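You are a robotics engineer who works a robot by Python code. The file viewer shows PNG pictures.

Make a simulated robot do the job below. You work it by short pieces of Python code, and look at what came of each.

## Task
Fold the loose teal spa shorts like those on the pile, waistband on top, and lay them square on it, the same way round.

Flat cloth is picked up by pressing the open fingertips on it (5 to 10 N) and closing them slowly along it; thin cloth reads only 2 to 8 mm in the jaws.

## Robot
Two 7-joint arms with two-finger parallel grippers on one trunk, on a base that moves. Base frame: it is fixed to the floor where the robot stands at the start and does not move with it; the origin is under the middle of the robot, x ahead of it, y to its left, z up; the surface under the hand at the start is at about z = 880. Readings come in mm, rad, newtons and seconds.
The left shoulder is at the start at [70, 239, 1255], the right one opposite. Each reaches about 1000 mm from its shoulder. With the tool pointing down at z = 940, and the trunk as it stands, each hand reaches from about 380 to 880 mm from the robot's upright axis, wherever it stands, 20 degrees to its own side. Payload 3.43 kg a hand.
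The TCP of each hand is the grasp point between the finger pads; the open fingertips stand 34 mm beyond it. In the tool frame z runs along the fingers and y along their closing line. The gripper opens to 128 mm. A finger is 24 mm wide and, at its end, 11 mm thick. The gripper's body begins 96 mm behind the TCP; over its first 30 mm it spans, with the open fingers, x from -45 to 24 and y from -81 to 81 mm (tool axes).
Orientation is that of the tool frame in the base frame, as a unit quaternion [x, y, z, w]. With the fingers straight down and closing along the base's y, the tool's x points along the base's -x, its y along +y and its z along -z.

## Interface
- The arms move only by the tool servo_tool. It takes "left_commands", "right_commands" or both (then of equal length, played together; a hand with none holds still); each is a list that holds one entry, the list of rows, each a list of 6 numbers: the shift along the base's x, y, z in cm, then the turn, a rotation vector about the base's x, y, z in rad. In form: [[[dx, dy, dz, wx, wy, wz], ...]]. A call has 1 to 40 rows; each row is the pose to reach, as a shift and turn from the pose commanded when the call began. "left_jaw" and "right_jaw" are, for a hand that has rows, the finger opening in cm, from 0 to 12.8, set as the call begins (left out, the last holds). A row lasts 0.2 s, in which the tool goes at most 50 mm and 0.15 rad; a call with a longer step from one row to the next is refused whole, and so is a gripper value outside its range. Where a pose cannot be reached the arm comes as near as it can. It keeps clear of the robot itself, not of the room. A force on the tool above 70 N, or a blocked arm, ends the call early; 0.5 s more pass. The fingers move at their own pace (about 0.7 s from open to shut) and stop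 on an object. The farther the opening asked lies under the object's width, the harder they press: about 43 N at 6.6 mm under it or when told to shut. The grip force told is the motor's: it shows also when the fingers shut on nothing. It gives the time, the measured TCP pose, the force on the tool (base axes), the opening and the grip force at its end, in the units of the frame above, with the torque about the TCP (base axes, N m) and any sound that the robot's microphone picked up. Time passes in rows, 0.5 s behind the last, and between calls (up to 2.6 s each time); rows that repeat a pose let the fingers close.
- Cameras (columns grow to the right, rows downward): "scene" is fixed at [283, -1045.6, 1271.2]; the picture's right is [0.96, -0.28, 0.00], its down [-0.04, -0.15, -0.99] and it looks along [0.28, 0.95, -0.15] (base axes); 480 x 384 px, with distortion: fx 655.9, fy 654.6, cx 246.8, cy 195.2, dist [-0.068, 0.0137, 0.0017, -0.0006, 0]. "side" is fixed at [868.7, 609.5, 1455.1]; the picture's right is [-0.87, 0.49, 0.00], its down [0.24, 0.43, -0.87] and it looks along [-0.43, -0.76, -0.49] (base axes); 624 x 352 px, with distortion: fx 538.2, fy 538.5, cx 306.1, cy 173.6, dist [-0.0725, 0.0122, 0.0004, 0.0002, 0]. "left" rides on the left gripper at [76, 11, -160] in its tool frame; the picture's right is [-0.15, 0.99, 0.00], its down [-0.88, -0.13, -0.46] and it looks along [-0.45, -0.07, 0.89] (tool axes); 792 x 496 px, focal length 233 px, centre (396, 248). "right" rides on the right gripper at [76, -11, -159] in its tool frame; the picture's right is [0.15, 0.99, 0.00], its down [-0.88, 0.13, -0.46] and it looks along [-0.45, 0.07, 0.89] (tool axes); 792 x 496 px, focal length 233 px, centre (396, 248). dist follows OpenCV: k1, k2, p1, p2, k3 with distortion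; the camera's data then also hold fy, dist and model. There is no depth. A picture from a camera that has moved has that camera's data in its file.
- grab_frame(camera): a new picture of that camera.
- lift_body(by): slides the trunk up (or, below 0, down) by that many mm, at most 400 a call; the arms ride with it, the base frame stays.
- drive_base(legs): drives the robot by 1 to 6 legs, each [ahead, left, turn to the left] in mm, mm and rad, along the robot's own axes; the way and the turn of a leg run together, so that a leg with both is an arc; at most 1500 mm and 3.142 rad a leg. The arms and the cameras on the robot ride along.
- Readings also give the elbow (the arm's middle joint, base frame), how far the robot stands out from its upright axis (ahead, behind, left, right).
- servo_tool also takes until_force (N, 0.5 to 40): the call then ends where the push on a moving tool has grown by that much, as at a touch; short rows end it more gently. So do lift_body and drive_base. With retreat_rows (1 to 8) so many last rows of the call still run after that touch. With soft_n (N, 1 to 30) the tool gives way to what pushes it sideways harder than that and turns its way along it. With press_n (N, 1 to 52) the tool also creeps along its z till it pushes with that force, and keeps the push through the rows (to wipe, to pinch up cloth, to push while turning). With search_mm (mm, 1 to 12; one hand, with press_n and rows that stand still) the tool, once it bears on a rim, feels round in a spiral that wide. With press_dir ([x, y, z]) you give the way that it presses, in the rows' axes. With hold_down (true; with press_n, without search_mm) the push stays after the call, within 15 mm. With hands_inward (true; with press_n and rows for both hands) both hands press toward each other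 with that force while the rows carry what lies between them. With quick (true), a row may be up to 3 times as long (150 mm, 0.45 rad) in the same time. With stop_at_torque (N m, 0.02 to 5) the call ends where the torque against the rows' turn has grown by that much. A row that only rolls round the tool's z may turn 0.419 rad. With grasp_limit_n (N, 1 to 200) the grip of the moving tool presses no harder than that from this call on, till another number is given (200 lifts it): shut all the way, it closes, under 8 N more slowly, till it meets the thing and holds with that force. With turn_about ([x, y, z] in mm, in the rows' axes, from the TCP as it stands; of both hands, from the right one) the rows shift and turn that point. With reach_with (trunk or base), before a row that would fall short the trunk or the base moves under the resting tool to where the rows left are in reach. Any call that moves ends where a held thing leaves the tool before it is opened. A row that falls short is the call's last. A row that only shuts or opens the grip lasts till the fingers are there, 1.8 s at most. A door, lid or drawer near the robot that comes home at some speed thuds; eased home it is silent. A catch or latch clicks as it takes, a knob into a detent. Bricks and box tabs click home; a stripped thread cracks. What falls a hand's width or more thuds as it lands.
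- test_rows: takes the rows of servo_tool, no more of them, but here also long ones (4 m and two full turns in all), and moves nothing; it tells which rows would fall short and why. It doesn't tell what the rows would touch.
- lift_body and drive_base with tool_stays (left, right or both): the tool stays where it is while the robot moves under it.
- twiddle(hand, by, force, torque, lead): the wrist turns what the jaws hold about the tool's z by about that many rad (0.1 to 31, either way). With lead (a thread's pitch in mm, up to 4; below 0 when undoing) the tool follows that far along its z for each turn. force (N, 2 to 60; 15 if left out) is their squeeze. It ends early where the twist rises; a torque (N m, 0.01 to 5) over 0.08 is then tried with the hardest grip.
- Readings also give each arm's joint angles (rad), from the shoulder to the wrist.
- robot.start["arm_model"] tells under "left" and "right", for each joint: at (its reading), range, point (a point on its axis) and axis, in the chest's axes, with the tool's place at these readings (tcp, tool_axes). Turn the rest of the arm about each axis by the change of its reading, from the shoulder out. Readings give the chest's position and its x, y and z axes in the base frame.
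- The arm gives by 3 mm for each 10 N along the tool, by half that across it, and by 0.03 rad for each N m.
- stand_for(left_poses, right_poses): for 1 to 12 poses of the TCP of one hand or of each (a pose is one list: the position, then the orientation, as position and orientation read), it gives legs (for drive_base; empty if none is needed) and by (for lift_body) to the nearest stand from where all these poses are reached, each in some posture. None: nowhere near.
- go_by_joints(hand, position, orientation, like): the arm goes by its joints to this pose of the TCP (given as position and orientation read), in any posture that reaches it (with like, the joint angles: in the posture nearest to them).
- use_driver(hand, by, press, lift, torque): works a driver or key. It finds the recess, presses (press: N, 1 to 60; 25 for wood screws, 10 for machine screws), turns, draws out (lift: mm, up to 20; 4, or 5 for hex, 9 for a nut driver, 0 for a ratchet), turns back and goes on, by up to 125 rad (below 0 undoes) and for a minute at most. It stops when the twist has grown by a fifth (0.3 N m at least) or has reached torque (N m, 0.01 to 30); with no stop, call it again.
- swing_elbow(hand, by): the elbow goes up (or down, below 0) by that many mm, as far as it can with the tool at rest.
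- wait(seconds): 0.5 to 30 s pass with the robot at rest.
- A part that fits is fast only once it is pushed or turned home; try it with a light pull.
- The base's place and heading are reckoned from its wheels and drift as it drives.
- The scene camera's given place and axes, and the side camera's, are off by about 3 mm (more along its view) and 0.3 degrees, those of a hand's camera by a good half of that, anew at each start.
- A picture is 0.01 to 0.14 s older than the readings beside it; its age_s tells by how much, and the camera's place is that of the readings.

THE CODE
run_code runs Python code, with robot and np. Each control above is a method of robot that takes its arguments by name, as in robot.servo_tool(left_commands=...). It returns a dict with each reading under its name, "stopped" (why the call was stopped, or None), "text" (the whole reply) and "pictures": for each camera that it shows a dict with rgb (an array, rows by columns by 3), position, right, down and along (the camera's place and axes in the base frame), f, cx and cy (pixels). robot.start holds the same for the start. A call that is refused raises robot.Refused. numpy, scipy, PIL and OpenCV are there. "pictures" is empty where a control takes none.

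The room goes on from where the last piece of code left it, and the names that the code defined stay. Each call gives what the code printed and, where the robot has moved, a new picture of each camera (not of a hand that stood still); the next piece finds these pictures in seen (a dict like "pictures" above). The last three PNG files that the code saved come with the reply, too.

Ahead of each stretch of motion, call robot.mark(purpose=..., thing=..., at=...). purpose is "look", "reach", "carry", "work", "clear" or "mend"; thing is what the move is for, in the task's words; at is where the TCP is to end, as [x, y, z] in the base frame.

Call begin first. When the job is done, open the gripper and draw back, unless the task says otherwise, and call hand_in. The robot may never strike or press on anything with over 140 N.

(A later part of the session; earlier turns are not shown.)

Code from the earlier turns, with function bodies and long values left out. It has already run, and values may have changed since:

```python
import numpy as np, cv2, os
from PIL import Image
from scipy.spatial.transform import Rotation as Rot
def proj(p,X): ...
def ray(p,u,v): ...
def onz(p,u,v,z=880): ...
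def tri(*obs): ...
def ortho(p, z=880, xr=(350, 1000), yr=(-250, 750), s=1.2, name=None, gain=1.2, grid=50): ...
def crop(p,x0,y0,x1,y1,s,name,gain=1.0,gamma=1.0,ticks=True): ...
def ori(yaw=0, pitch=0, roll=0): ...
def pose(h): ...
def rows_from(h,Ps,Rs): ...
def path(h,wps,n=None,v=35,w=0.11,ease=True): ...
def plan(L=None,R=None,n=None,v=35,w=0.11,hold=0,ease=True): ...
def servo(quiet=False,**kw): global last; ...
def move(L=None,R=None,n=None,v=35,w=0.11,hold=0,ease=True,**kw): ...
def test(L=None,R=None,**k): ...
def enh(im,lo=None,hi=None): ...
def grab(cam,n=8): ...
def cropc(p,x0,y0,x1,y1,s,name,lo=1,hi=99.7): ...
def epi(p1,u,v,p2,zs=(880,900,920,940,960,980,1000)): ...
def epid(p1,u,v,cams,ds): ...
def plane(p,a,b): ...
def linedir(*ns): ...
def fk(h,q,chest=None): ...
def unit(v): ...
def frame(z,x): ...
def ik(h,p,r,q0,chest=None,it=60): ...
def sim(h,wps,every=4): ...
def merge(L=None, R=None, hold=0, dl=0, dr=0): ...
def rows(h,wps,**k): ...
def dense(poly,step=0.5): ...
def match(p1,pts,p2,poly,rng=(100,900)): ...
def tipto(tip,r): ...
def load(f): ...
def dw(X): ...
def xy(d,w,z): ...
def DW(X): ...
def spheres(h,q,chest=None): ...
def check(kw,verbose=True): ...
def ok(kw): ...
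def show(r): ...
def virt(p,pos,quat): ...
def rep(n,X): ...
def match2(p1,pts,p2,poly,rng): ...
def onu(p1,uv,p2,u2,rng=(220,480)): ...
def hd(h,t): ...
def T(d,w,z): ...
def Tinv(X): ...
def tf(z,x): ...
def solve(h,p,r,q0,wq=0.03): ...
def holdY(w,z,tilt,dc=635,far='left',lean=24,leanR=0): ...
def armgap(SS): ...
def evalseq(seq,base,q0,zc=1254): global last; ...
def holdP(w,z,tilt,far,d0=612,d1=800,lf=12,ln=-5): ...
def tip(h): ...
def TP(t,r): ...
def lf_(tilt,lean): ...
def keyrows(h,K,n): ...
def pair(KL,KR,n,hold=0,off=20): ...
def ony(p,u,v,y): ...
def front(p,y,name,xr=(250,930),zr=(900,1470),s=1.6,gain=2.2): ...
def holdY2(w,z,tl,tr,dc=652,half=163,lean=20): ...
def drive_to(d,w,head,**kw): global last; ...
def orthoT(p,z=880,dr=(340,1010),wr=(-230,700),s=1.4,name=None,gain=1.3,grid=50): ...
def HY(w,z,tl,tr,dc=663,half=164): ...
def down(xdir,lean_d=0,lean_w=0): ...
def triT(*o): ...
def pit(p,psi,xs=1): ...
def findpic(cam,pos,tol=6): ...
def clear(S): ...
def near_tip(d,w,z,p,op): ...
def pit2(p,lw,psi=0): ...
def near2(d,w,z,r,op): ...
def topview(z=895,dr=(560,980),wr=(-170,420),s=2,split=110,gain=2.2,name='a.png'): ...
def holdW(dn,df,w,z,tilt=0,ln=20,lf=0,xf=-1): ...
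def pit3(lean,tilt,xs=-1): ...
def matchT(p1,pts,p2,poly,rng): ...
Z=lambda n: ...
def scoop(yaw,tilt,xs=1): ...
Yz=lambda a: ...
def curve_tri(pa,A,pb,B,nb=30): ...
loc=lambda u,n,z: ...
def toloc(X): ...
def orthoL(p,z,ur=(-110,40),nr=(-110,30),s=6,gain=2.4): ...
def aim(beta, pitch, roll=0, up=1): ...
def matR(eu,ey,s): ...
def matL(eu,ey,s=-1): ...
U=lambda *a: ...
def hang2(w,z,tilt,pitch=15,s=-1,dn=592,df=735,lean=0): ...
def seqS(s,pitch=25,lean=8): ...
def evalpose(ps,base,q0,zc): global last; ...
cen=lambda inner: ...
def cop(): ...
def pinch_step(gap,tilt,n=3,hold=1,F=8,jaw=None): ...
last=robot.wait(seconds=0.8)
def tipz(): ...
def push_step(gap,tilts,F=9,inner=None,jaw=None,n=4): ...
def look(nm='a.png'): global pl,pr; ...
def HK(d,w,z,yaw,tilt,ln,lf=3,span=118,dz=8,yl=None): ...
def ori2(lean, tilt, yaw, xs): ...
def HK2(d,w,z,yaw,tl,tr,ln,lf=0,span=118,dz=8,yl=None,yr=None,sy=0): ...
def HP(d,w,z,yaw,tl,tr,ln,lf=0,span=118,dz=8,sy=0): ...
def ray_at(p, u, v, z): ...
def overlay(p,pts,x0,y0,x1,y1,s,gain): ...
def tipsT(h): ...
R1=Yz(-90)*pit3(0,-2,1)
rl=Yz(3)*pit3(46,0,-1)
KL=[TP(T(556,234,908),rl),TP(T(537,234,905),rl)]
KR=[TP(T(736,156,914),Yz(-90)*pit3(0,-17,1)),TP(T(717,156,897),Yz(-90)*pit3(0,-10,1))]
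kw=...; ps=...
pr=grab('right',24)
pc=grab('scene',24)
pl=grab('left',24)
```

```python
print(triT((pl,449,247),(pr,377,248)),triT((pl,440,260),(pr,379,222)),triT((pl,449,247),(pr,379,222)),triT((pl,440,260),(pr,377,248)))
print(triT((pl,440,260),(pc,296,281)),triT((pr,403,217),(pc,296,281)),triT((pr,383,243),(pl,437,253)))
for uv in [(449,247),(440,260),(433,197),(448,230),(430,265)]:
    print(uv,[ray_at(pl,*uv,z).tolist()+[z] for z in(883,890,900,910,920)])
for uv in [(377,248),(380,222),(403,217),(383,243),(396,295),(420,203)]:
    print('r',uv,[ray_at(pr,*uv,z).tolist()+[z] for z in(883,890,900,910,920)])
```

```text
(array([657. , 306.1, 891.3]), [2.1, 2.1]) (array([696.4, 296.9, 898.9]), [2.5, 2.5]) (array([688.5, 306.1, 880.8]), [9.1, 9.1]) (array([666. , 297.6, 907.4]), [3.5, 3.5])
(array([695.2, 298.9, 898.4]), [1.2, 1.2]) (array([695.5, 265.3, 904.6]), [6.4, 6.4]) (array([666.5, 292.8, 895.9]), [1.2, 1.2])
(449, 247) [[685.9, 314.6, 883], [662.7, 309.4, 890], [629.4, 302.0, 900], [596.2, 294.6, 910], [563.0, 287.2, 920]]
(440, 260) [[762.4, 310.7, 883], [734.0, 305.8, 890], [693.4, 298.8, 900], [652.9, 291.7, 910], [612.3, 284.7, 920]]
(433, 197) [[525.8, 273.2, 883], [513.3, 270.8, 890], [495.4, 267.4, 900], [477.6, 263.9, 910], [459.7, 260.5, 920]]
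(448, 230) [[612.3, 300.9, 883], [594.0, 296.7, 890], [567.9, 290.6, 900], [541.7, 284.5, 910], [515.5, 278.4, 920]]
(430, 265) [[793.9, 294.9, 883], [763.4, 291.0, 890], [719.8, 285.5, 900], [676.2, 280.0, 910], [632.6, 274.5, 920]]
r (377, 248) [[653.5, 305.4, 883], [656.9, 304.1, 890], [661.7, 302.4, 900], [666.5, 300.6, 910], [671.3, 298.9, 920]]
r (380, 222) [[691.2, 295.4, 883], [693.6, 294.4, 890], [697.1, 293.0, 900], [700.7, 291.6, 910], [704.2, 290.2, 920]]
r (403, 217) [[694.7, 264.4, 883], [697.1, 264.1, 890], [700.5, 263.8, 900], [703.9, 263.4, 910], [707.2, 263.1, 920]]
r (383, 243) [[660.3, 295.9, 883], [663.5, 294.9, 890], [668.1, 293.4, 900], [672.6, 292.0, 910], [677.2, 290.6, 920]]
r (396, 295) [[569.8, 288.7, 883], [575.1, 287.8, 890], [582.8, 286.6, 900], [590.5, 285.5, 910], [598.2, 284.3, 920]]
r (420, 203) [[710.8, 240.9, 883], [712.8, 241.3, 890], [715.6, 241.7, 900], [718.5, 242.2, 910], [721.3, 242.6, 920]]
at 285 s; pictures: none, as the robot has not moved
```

```python
KL=[TP(T(543,246,899),Yz(3)*pit3(38,0,-1)),TP(T(552,268,894),Yz(2)*pit3(28,0,-1)),TP(T(555,296,895),Yz(1)*pit3(22,0,-1)),TP(T(552,296,925),Yz(0)*pit3(18,0,-1)),TP(T(548,280,965),Yz(0)*pit3(15,0,-1))]
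KR=[TP(T(716,280,972),Yz(-8)*pit3(0,0,1)),TP(T(716,286,962),Yz(0)*pit3(0,0,1))]
a,_,_=keyrows('left',KL,14); b,_,_=keyrows('right',KR,14)
kw=merge(a,b)
if ok(kw):
    robot.mark(purpose='mend',thing='waistband of the teal spa shorts',at=KL[-1][0].round().tolist())
    servo(**kw,left_jaw=3.0,right_jaw=9.0)
    pr=grab('right',20); ps=grab('side',12); pl=grab('left',20)
    crop(pr,310,130,560,315,5.2,'a.png',gain=2.0)
    orthoT(pr,z=892,dr=(480,860),wr=(-150,400),s=2.4,name='b.png',gain=1.7)
    crop(pl,260,150,480,320,6,'c.png',gain=2.1)
```

```text
rows 14 arm-arm 95 at 13 ik err {'left': np.float64(0.0), 'right': np.float64(0.0)} {'left': [1.75, 0.21, -2.12, 2.03, -1.94, 1.07, -1.36], 'right': [1.45, 0.18, -1.67, 1.18, -1.64, 1.41, 1.17]}
every row is in reach
t 288.5 stopped None
left [583.4, 169.3, 998.2] [0.099, 0.987, -0.013, 0.127] F [0.3, 0.4, -1.0] w 29.6 0.1 elbow [565.0, 470.0, 1400.0] q [1.744, 0.216, -2.112, 2.042, -1.944, 1.086, -1.353]
right [758.0, 140.6, 996.2] [0.995, -0.099, -0.001, 0.002] F [-0.1, -0.4, 0.7] w 89.4 0.1 elbow [544.0, -118.0, 1290.0] q [1.454, 0.182, -1.674, 1.204, -1.639, 1.417, 1.192]
at 289 s; pictures: scene, right, left, side, a.png, b.png, c.png
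```

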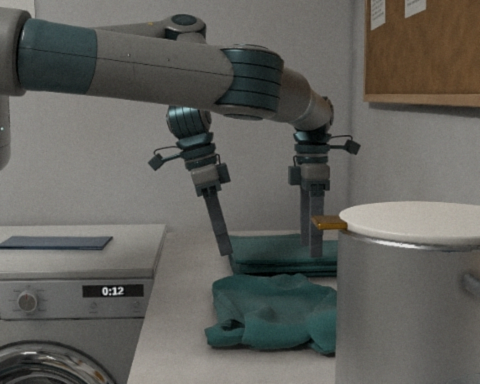

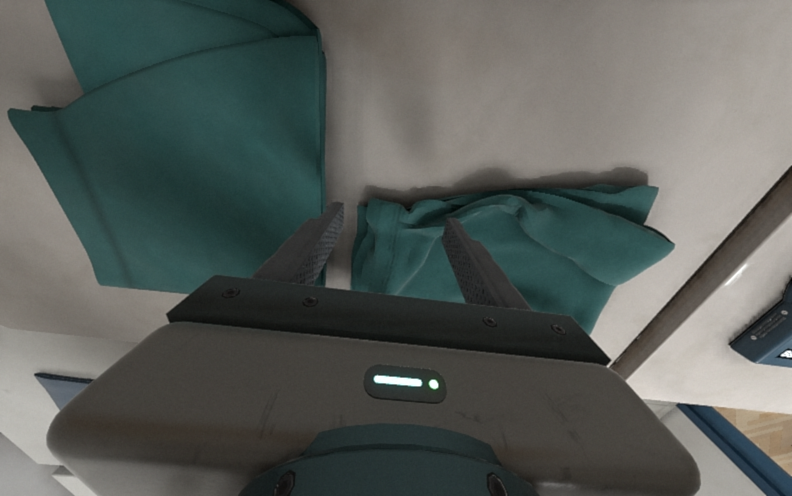

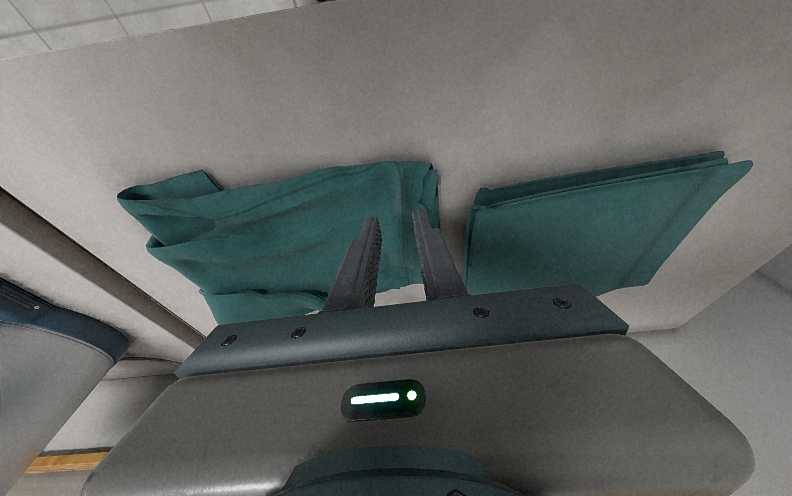

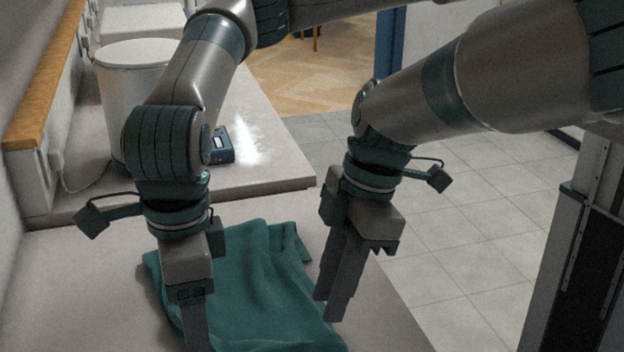

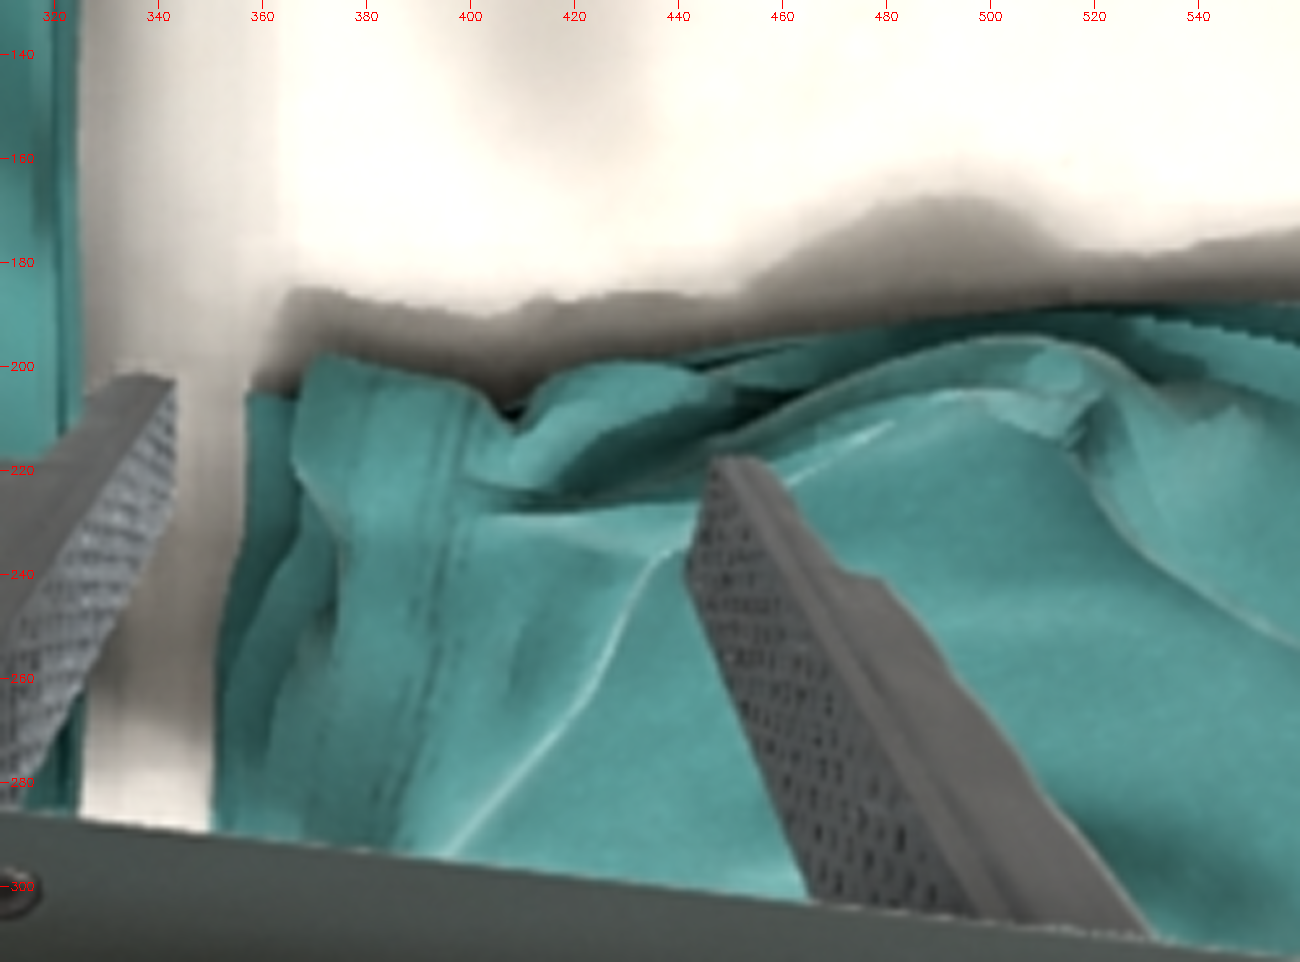

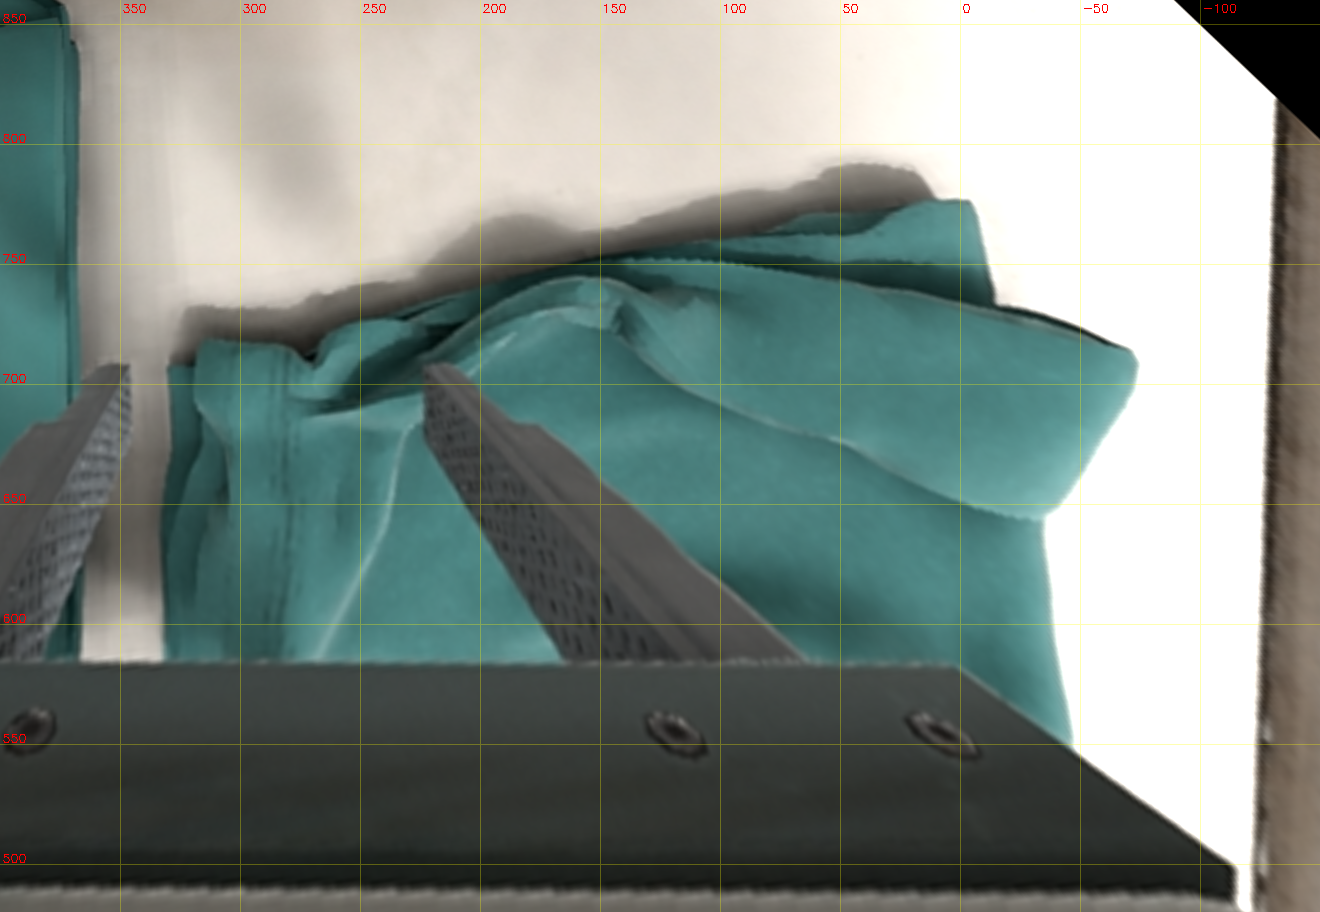

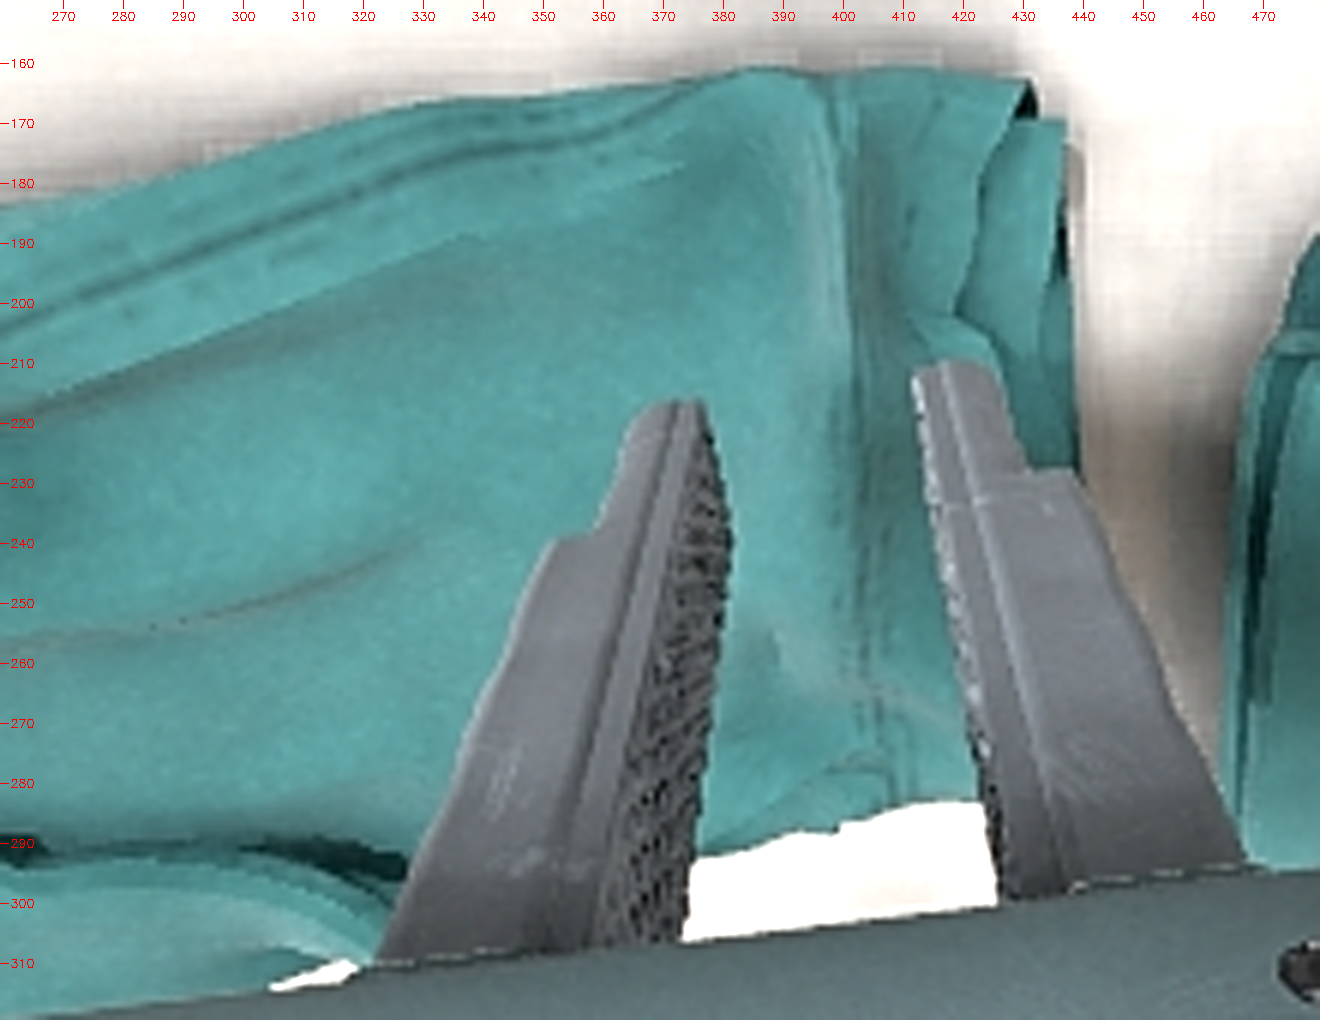

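```python
pr=grab('right',30); pl=grab('left',30)
def enh(p,x0,y0,x1,y1,s,lo,hi):
    im=p['rgb'][y0:y1,x0:x1].astype(np.float32)[...,1]
    im=cv2.resize(im,None,fx=s,fy=s,interpolation=cv2.INTER_CUBIC); im=np.clip((im-lo)/(hi-lo),0,1)*255
    im=np.dstack([im]*3).astype(np.uint8).copy()
    for x in range((x0//10+1)*10,x1,10):
        c=int((x-x0+0.5)*s); cv2.line(im,(c,0),(c,8),(255,0,0),1); cv2.putText(im,str(x),(c-12,20),0,0.4,(255,0,0),1)
    for y in range((y0//10+1)*10,y1,10):
        r=int((y-y0+0.5)*s); cv2.line(im,(0,r),(8,r),(255,0,0),1); cv2.putText(im,str(y),(10,r+4),0,0.4,(255,0,0),1)
    return im
Image.fromarray(enh(pr,340,185,460,298,10,25,95)).save('a.png')
Image.fromarray(enh(pl,370,150,460,298,8,35,100)).save('b.png')
a=orthoT(pr,z=888,dr=(500,740),wr=(200,360),s=4,gain=2.0,grid=20); b=orthoT(pl,z=888,dr=(500,740),wr=(200,360),s=4,gain=2.0,grid=20)
Image.fromarray(np.hstack([a,b])).save('c.png')
```

```text
at 289 s; pictures: a.png, b.png, c.png
```

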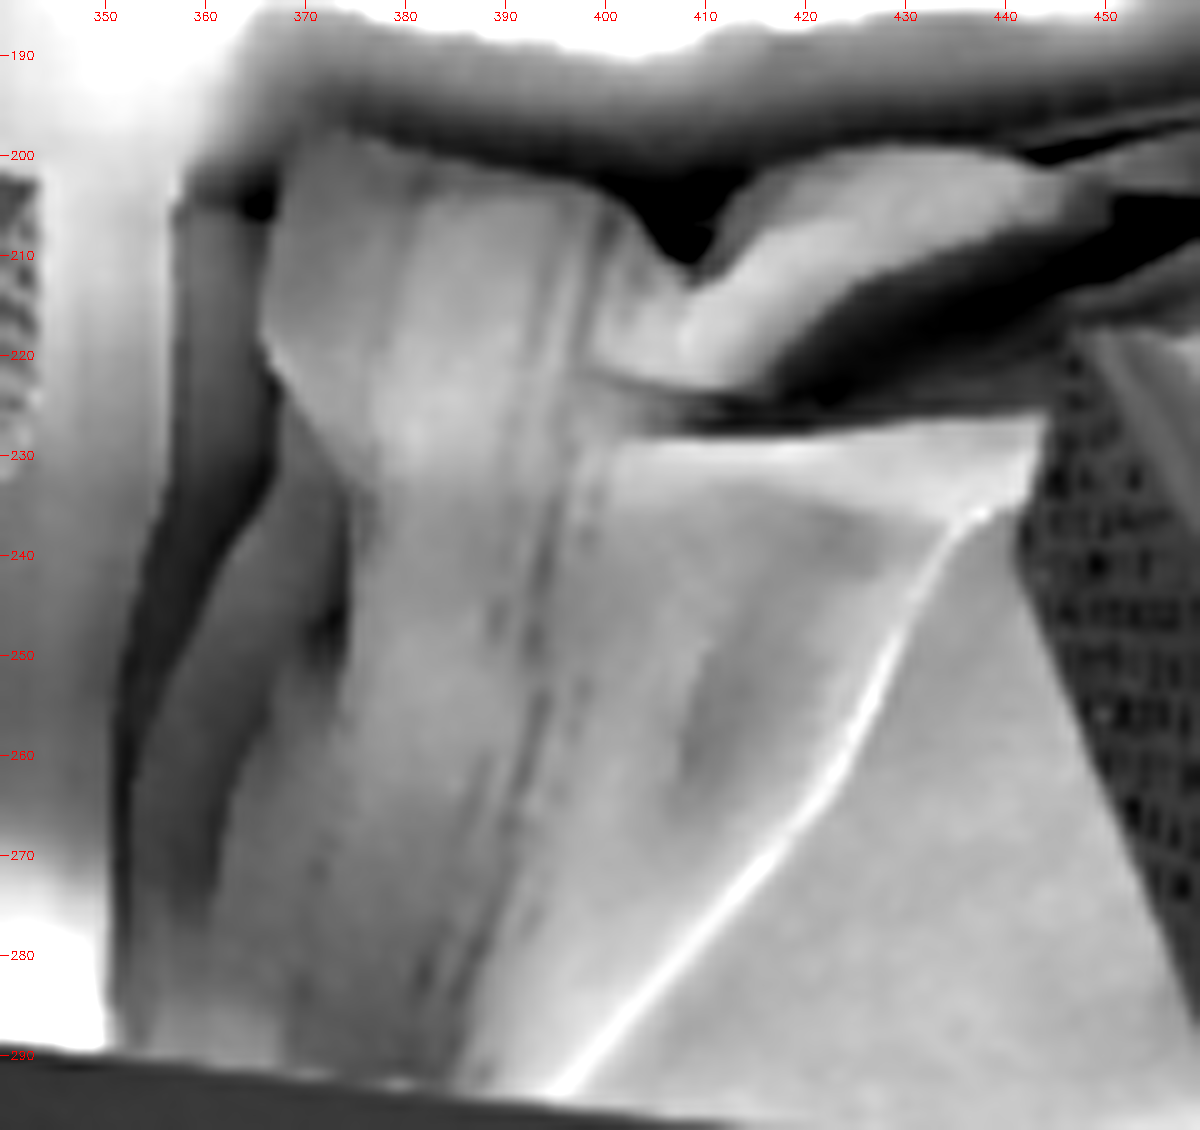

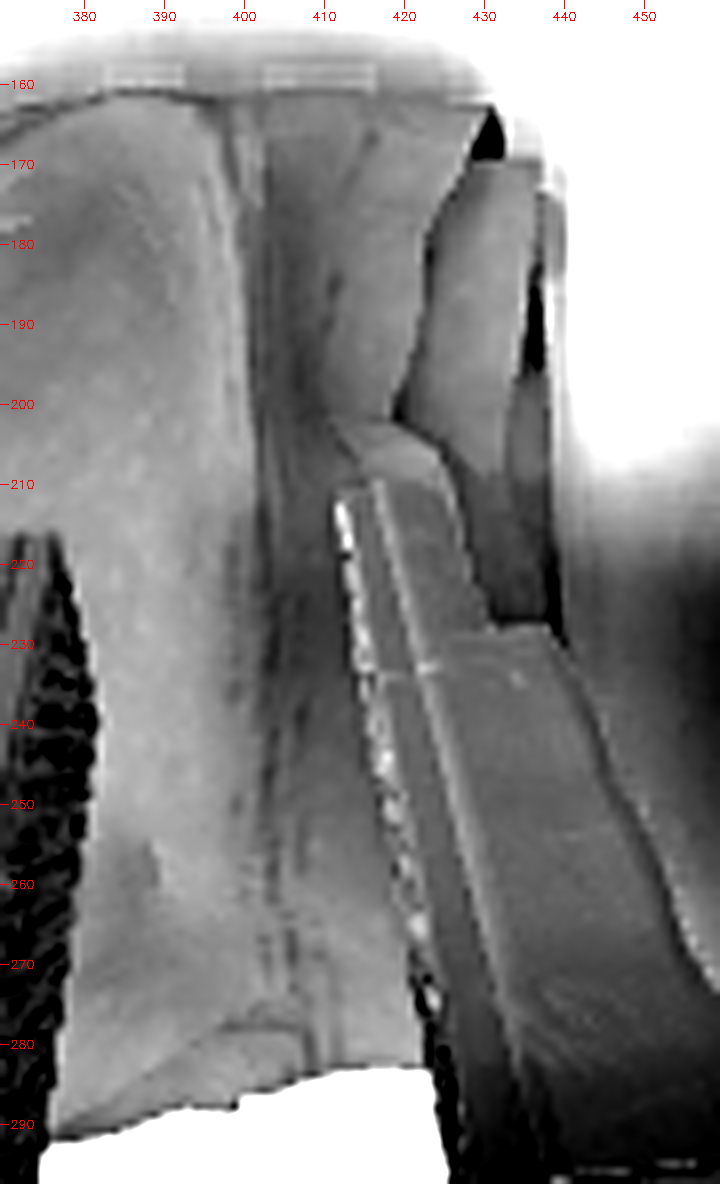

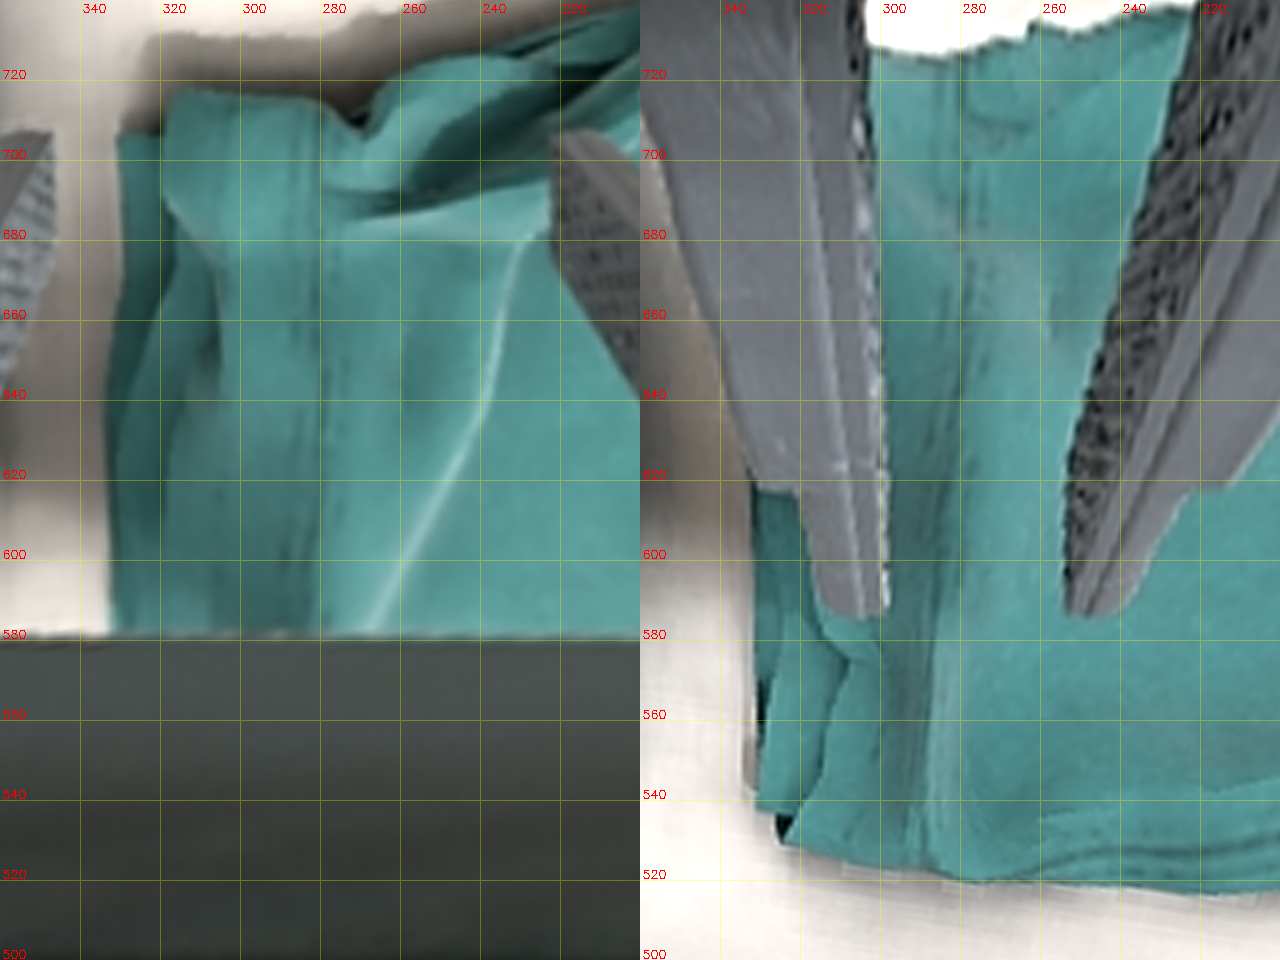

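```python
K=[TP(T(674,297,914),scoop(0,4))]
kw=plan(R=K,n=5)
if ok(kw):
    robot.mark(purpose='reach',thing='waistband of the teal spa shorts',at=K[-1][0].round().tolist())
    servo(**kw,right_jaw=7.5)
    tipsT('right')
    pr=grab('right',20); pl=grab('left',12)
    crop(pr,290,150,500,305,6,'a.png',gain=2.2)
    a=orthoT(pr,z=884,dr=(600,760),wr=(220,380),s=4,gain=2.2,grid=10); b=orthoT(pr,z=916,dr=(640,800),wr=(240,400),s=4,gain=2.2,grid=10)
    Image.fromarray(np.hstack([a,b])).save('b.png')
```

```text
rows 5 arm-arm 60 at 4 ik err {'left': 0, 'right': np.float64(0.0)} {'left': [1.74, 0.22, -2.11, 2.04, -1.94, 1.09, -1.35], 'right': [1.4, 0.13, -1.73, 1.24, -1.7, 1.41, 1.29]}
every row is in reach
t 290.1 stopped None
left [583.5, 169.8, 998.1] [0.098, 0.987, -0.013, 0.127] F [0.2, 0.2, -1.2] w 29.6 0.0 elbow [565.0, 470.0, 1400.0] q [1.744, 0.216, -2.114, 2.042, -1.944, 1.086, -1.354]
right [719.4, 162.2, 947.7] [0.994, -0.1, -0.002, 0.036] F [1.1, 0.8, 0.6] w 74.5 0.1 elbow [542.0, -100.0, 1266.0] q [1.401, 0.138, -1.735, 1.265, -1.705, 1.408, 1.318]
right [[673.9, 345.7, 910.3], [673.9, 334.7, 911.1], [673.6, 260.4, 916.5], [673.6, 249.4, 917.3]] F [1.1 0.8 0.6] M [-0.14, 0.18, 0.0]
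at 290 s; pictures: scene, right, side, a.png, b.png
```

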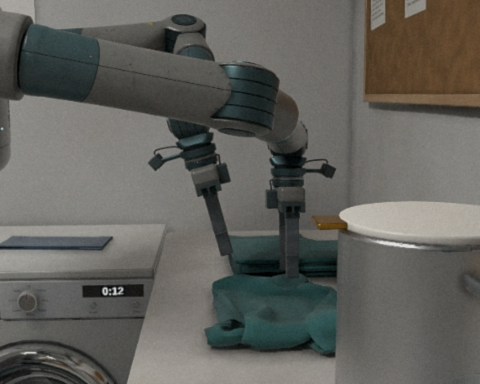

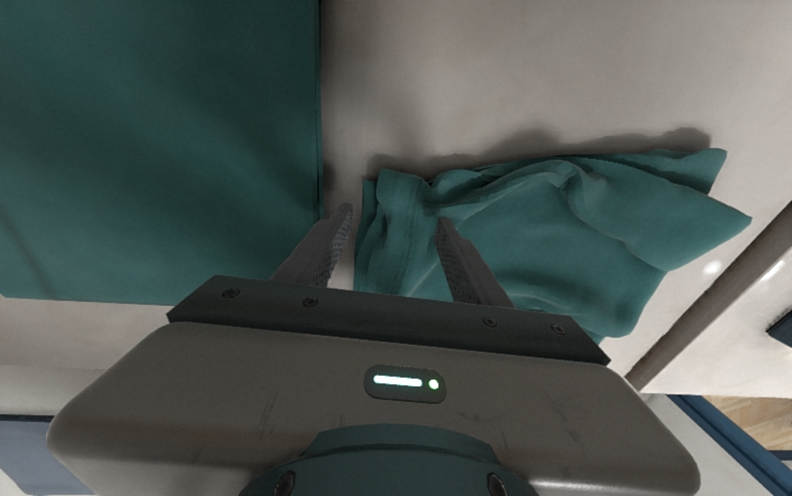

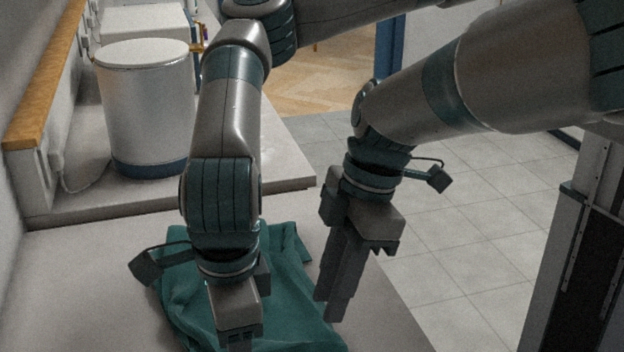

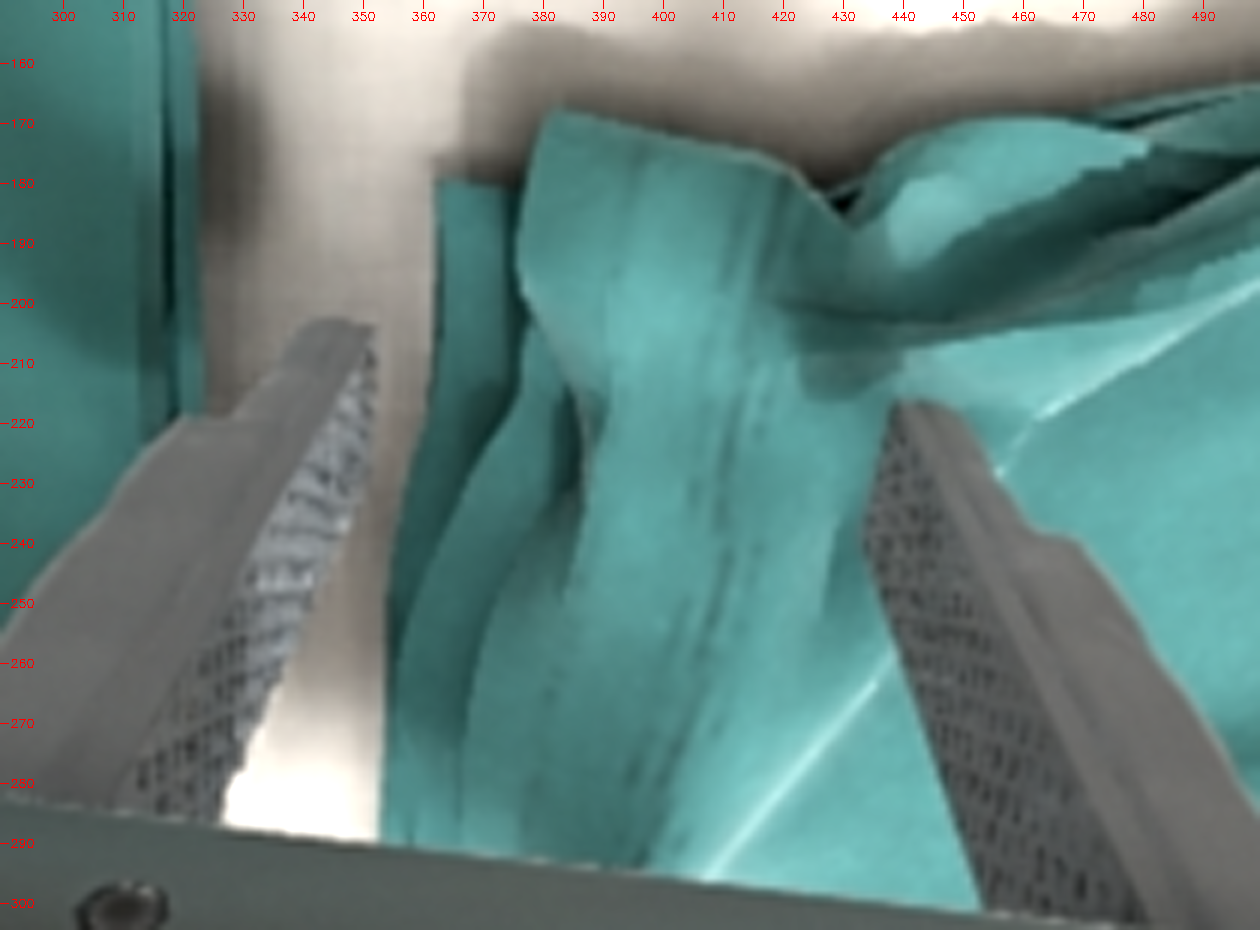

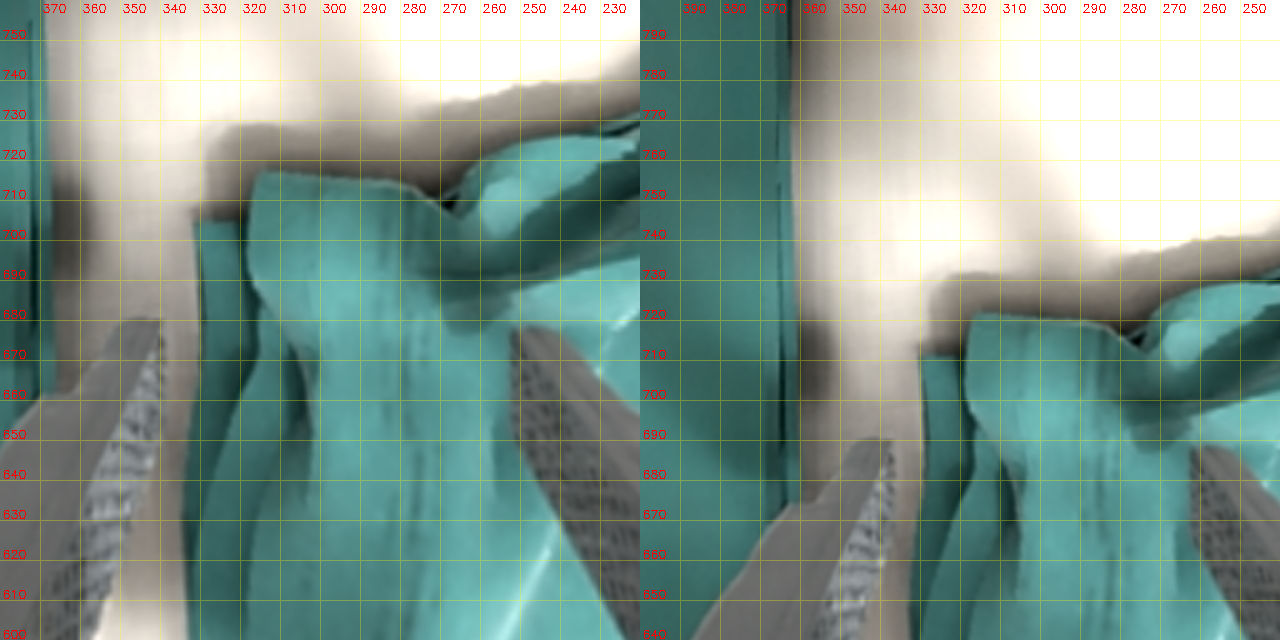

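```python
M0R=np.array(last['right_ft_torque']); F0R=np.array(last['right_force'])
K=[TP(T(673,291,900),scoop(0,3.5)),TP(T(680,295,890),scoop(0,4.5)),TP(T(682,295.8,886),scoop(0,5.2)),TP(T(682,295.8,881),scoop(0,5.2))]
kw=plan(R=K,n=8,ease=False)
robot.mark(purpose='reach',thing='waistband of the teal spa shorts',at=K[-2][0].round().tolist())
servo(**kw,until_force=7)
dv,wv=T(1,0,0),T(0,1,0)
def copT(h,F0,M0):
    F=np.array(last[h+'_force'])-F0; M=np.array(last[h+'_ft_torque'])-M0; p,r=pose(h); c=tip(h)-p
    Mt=M*1000-np.cross(c,F)
    print(h,'F d,w,z',(F@dv).round(1),(F@wv).round(1),F[2].round(1),'CoP d,w from tip centre',(-(Mt@wv)/F[2]).round(0),((Mt@dv)/F[2]).round(0)); tipsT(h)
copT('right',F0R,M0R)
def look2(nm='a.png'):
    global pr,pl
    pr=grab('right',14); pl=grab('left',14)
    a=crop(pr,310,150,510,300,6,None,gain=2.3); b=crop(pl,290,150,490,300,6,None,gain=2.1)
    Image.fromarray(np.vstack([a,b])).save(nm)
look2()
```

```text
t 292.5 stopped stopped in row 8 (right hand): the force on the tool changed by as much as was asked; the commanded pose now lies on the row's line, as far along as the tool got
left [583.7, 169.8, 997.8] [0.098, 0.987, -0.013, 0.127] F [0.1, -0.1, -1.0] w 29.6 0.0 elbow [565.0, 470.0, 1399.0] q [1.744, 0.216, -2.114, 2.042, -1.944, 1.084, -1.354]
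right [726.9, 158.7, 918.1] [0.995, -0.096, -0.007, 0.041] F [0.1, 0.7, 1.9] w 74.5 0.2 elbow [540.0, -89.0, 1248.0] q [1.361, 0.112, -1.749, 1.176, -1.716, 1.386, 1.257]
  ! stopped in row 8 (right hand): the force on the tool changed by as much as was asked; the commanded pose now lies on the row's line, as far along as the tool got
right F d,w,z -1.0 -0.3 1.3 CoP d,w from tip centre 92.0 32.0
right [[681.3, 343.3, 880.2], [681.3, 332.4, 881.1], [681.7, 258.1, 887.3], [681.8, 247.2, 888.2]] F [0.1 0.7 1.9] M [-0.13, 0.09, -0.03]
at 293 s; pictures: scene, right, side, a.png
```

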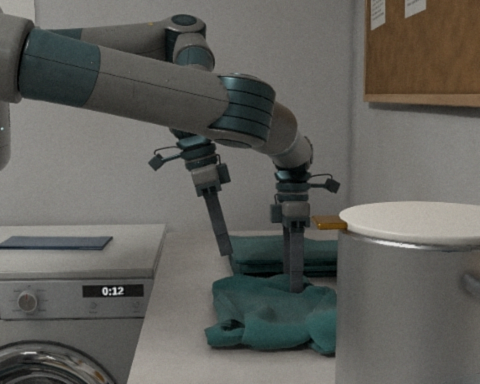

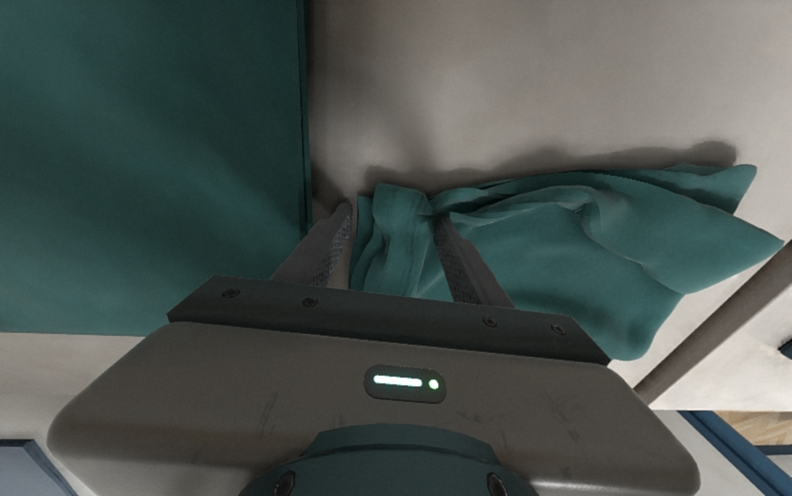

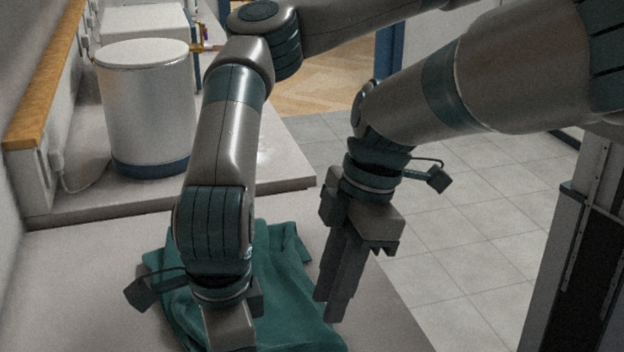

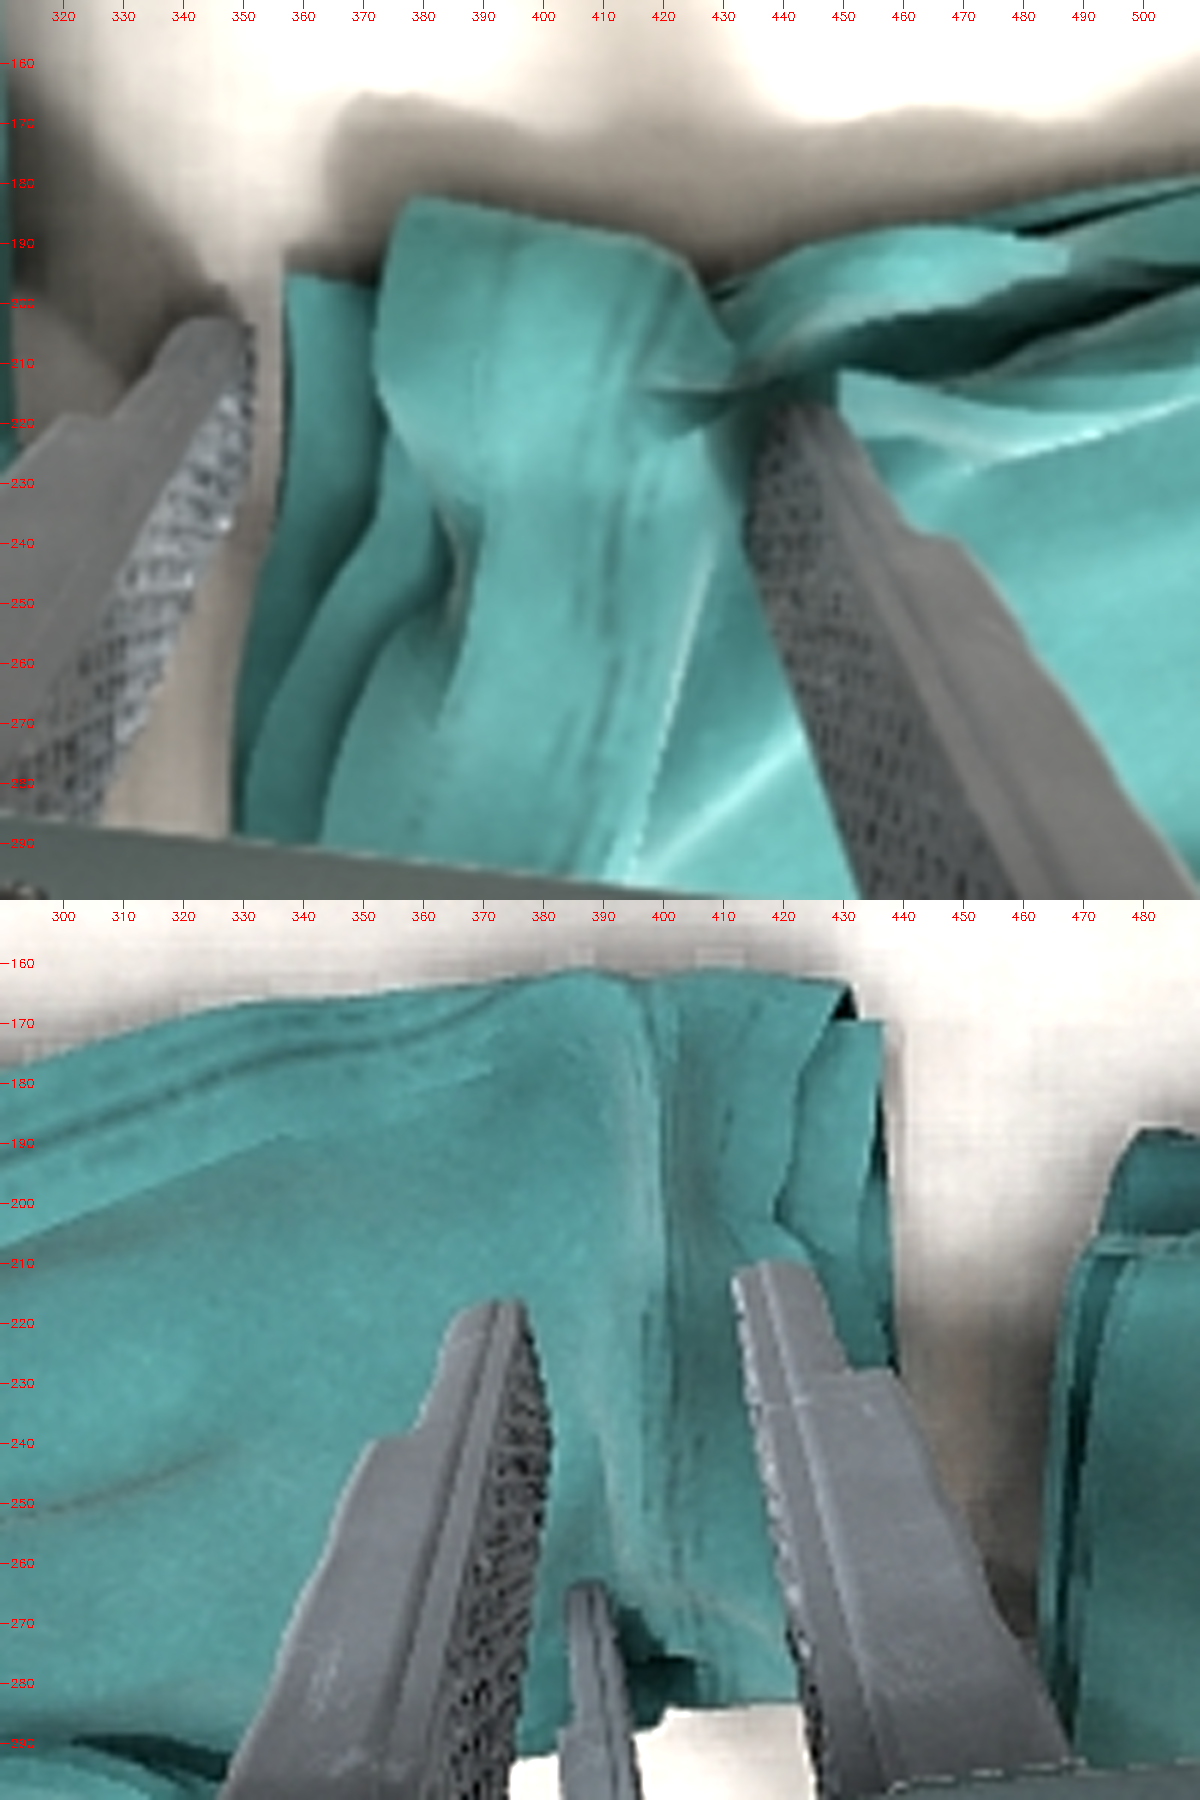

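```python
def push2(h,d,inner,gap,tilts,F=9,lean=0,yaw=0,jaw=None,z0=880.1,**k):
    xs=1 if h=='right' else -1; rr=[]
    for t in tilts:
        a=np.radians(t); r=Yz(yaw)*pit3(lean,-t,xs)
        z=z0+(gap/2+11)*abs(r.apply([0,1,0])[2])+12*abs(r.apply([1,0,0])[2])
        wp=TP(T(d,inner+gap/2*np.cos(a),z),r)
        rr+=rows_from(h,np.array([wp[0]]),Rot.concatenate([wp[1]]))*2
    servo(**{h+'_commands':[rr],h+'_jaw':gap/10 if jaw is None else jaw},press_n=F,quiet=True,**k); print(last['time_s'],last['stopped'],last[h+'_gripper_width'],last[h+'_gripper_force'])
    copT(h,*((F0R,M0R) if h=='right' else (F0L,M0L)))
robot.mark(purpose='reach',thing='waistband of the teal spa shorts',at=T(682,265,920).round().tolist())
push2('right',681.5,258,62,[7.0])
push2('right',681.5,258,46,[9.0])
look2()
```

```text
293.2 None 61.5 0.2
right F d,w,z -0.6 0.7 3.9 CoP d,w from tip centre 30.0 61.0
right [[682.6, 331.5, 880.1], [682.6, 320.6, 881.4], [682.3, 259.5, 888.9], [682.3, 248.6, 890.3]] F [0.6 1.6 4.5] M [0.08, 0.04, -0.02]
294.2 None 45.1 2.6
right F d,w,z -0.8 5.1 5.2 CoP d,w from tip centre 43.0 68.0
right [[681.7, 315.8, 880.0], [681.7, 304.9, 881.7], [681.8, 260.4, 888.5], [681.8, 249.5, 890.1]] F [1.3 6.  5.8] M [0.31, -0.11, -0.01]
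at 294 s; pictures: scene, right, side, a.png
```

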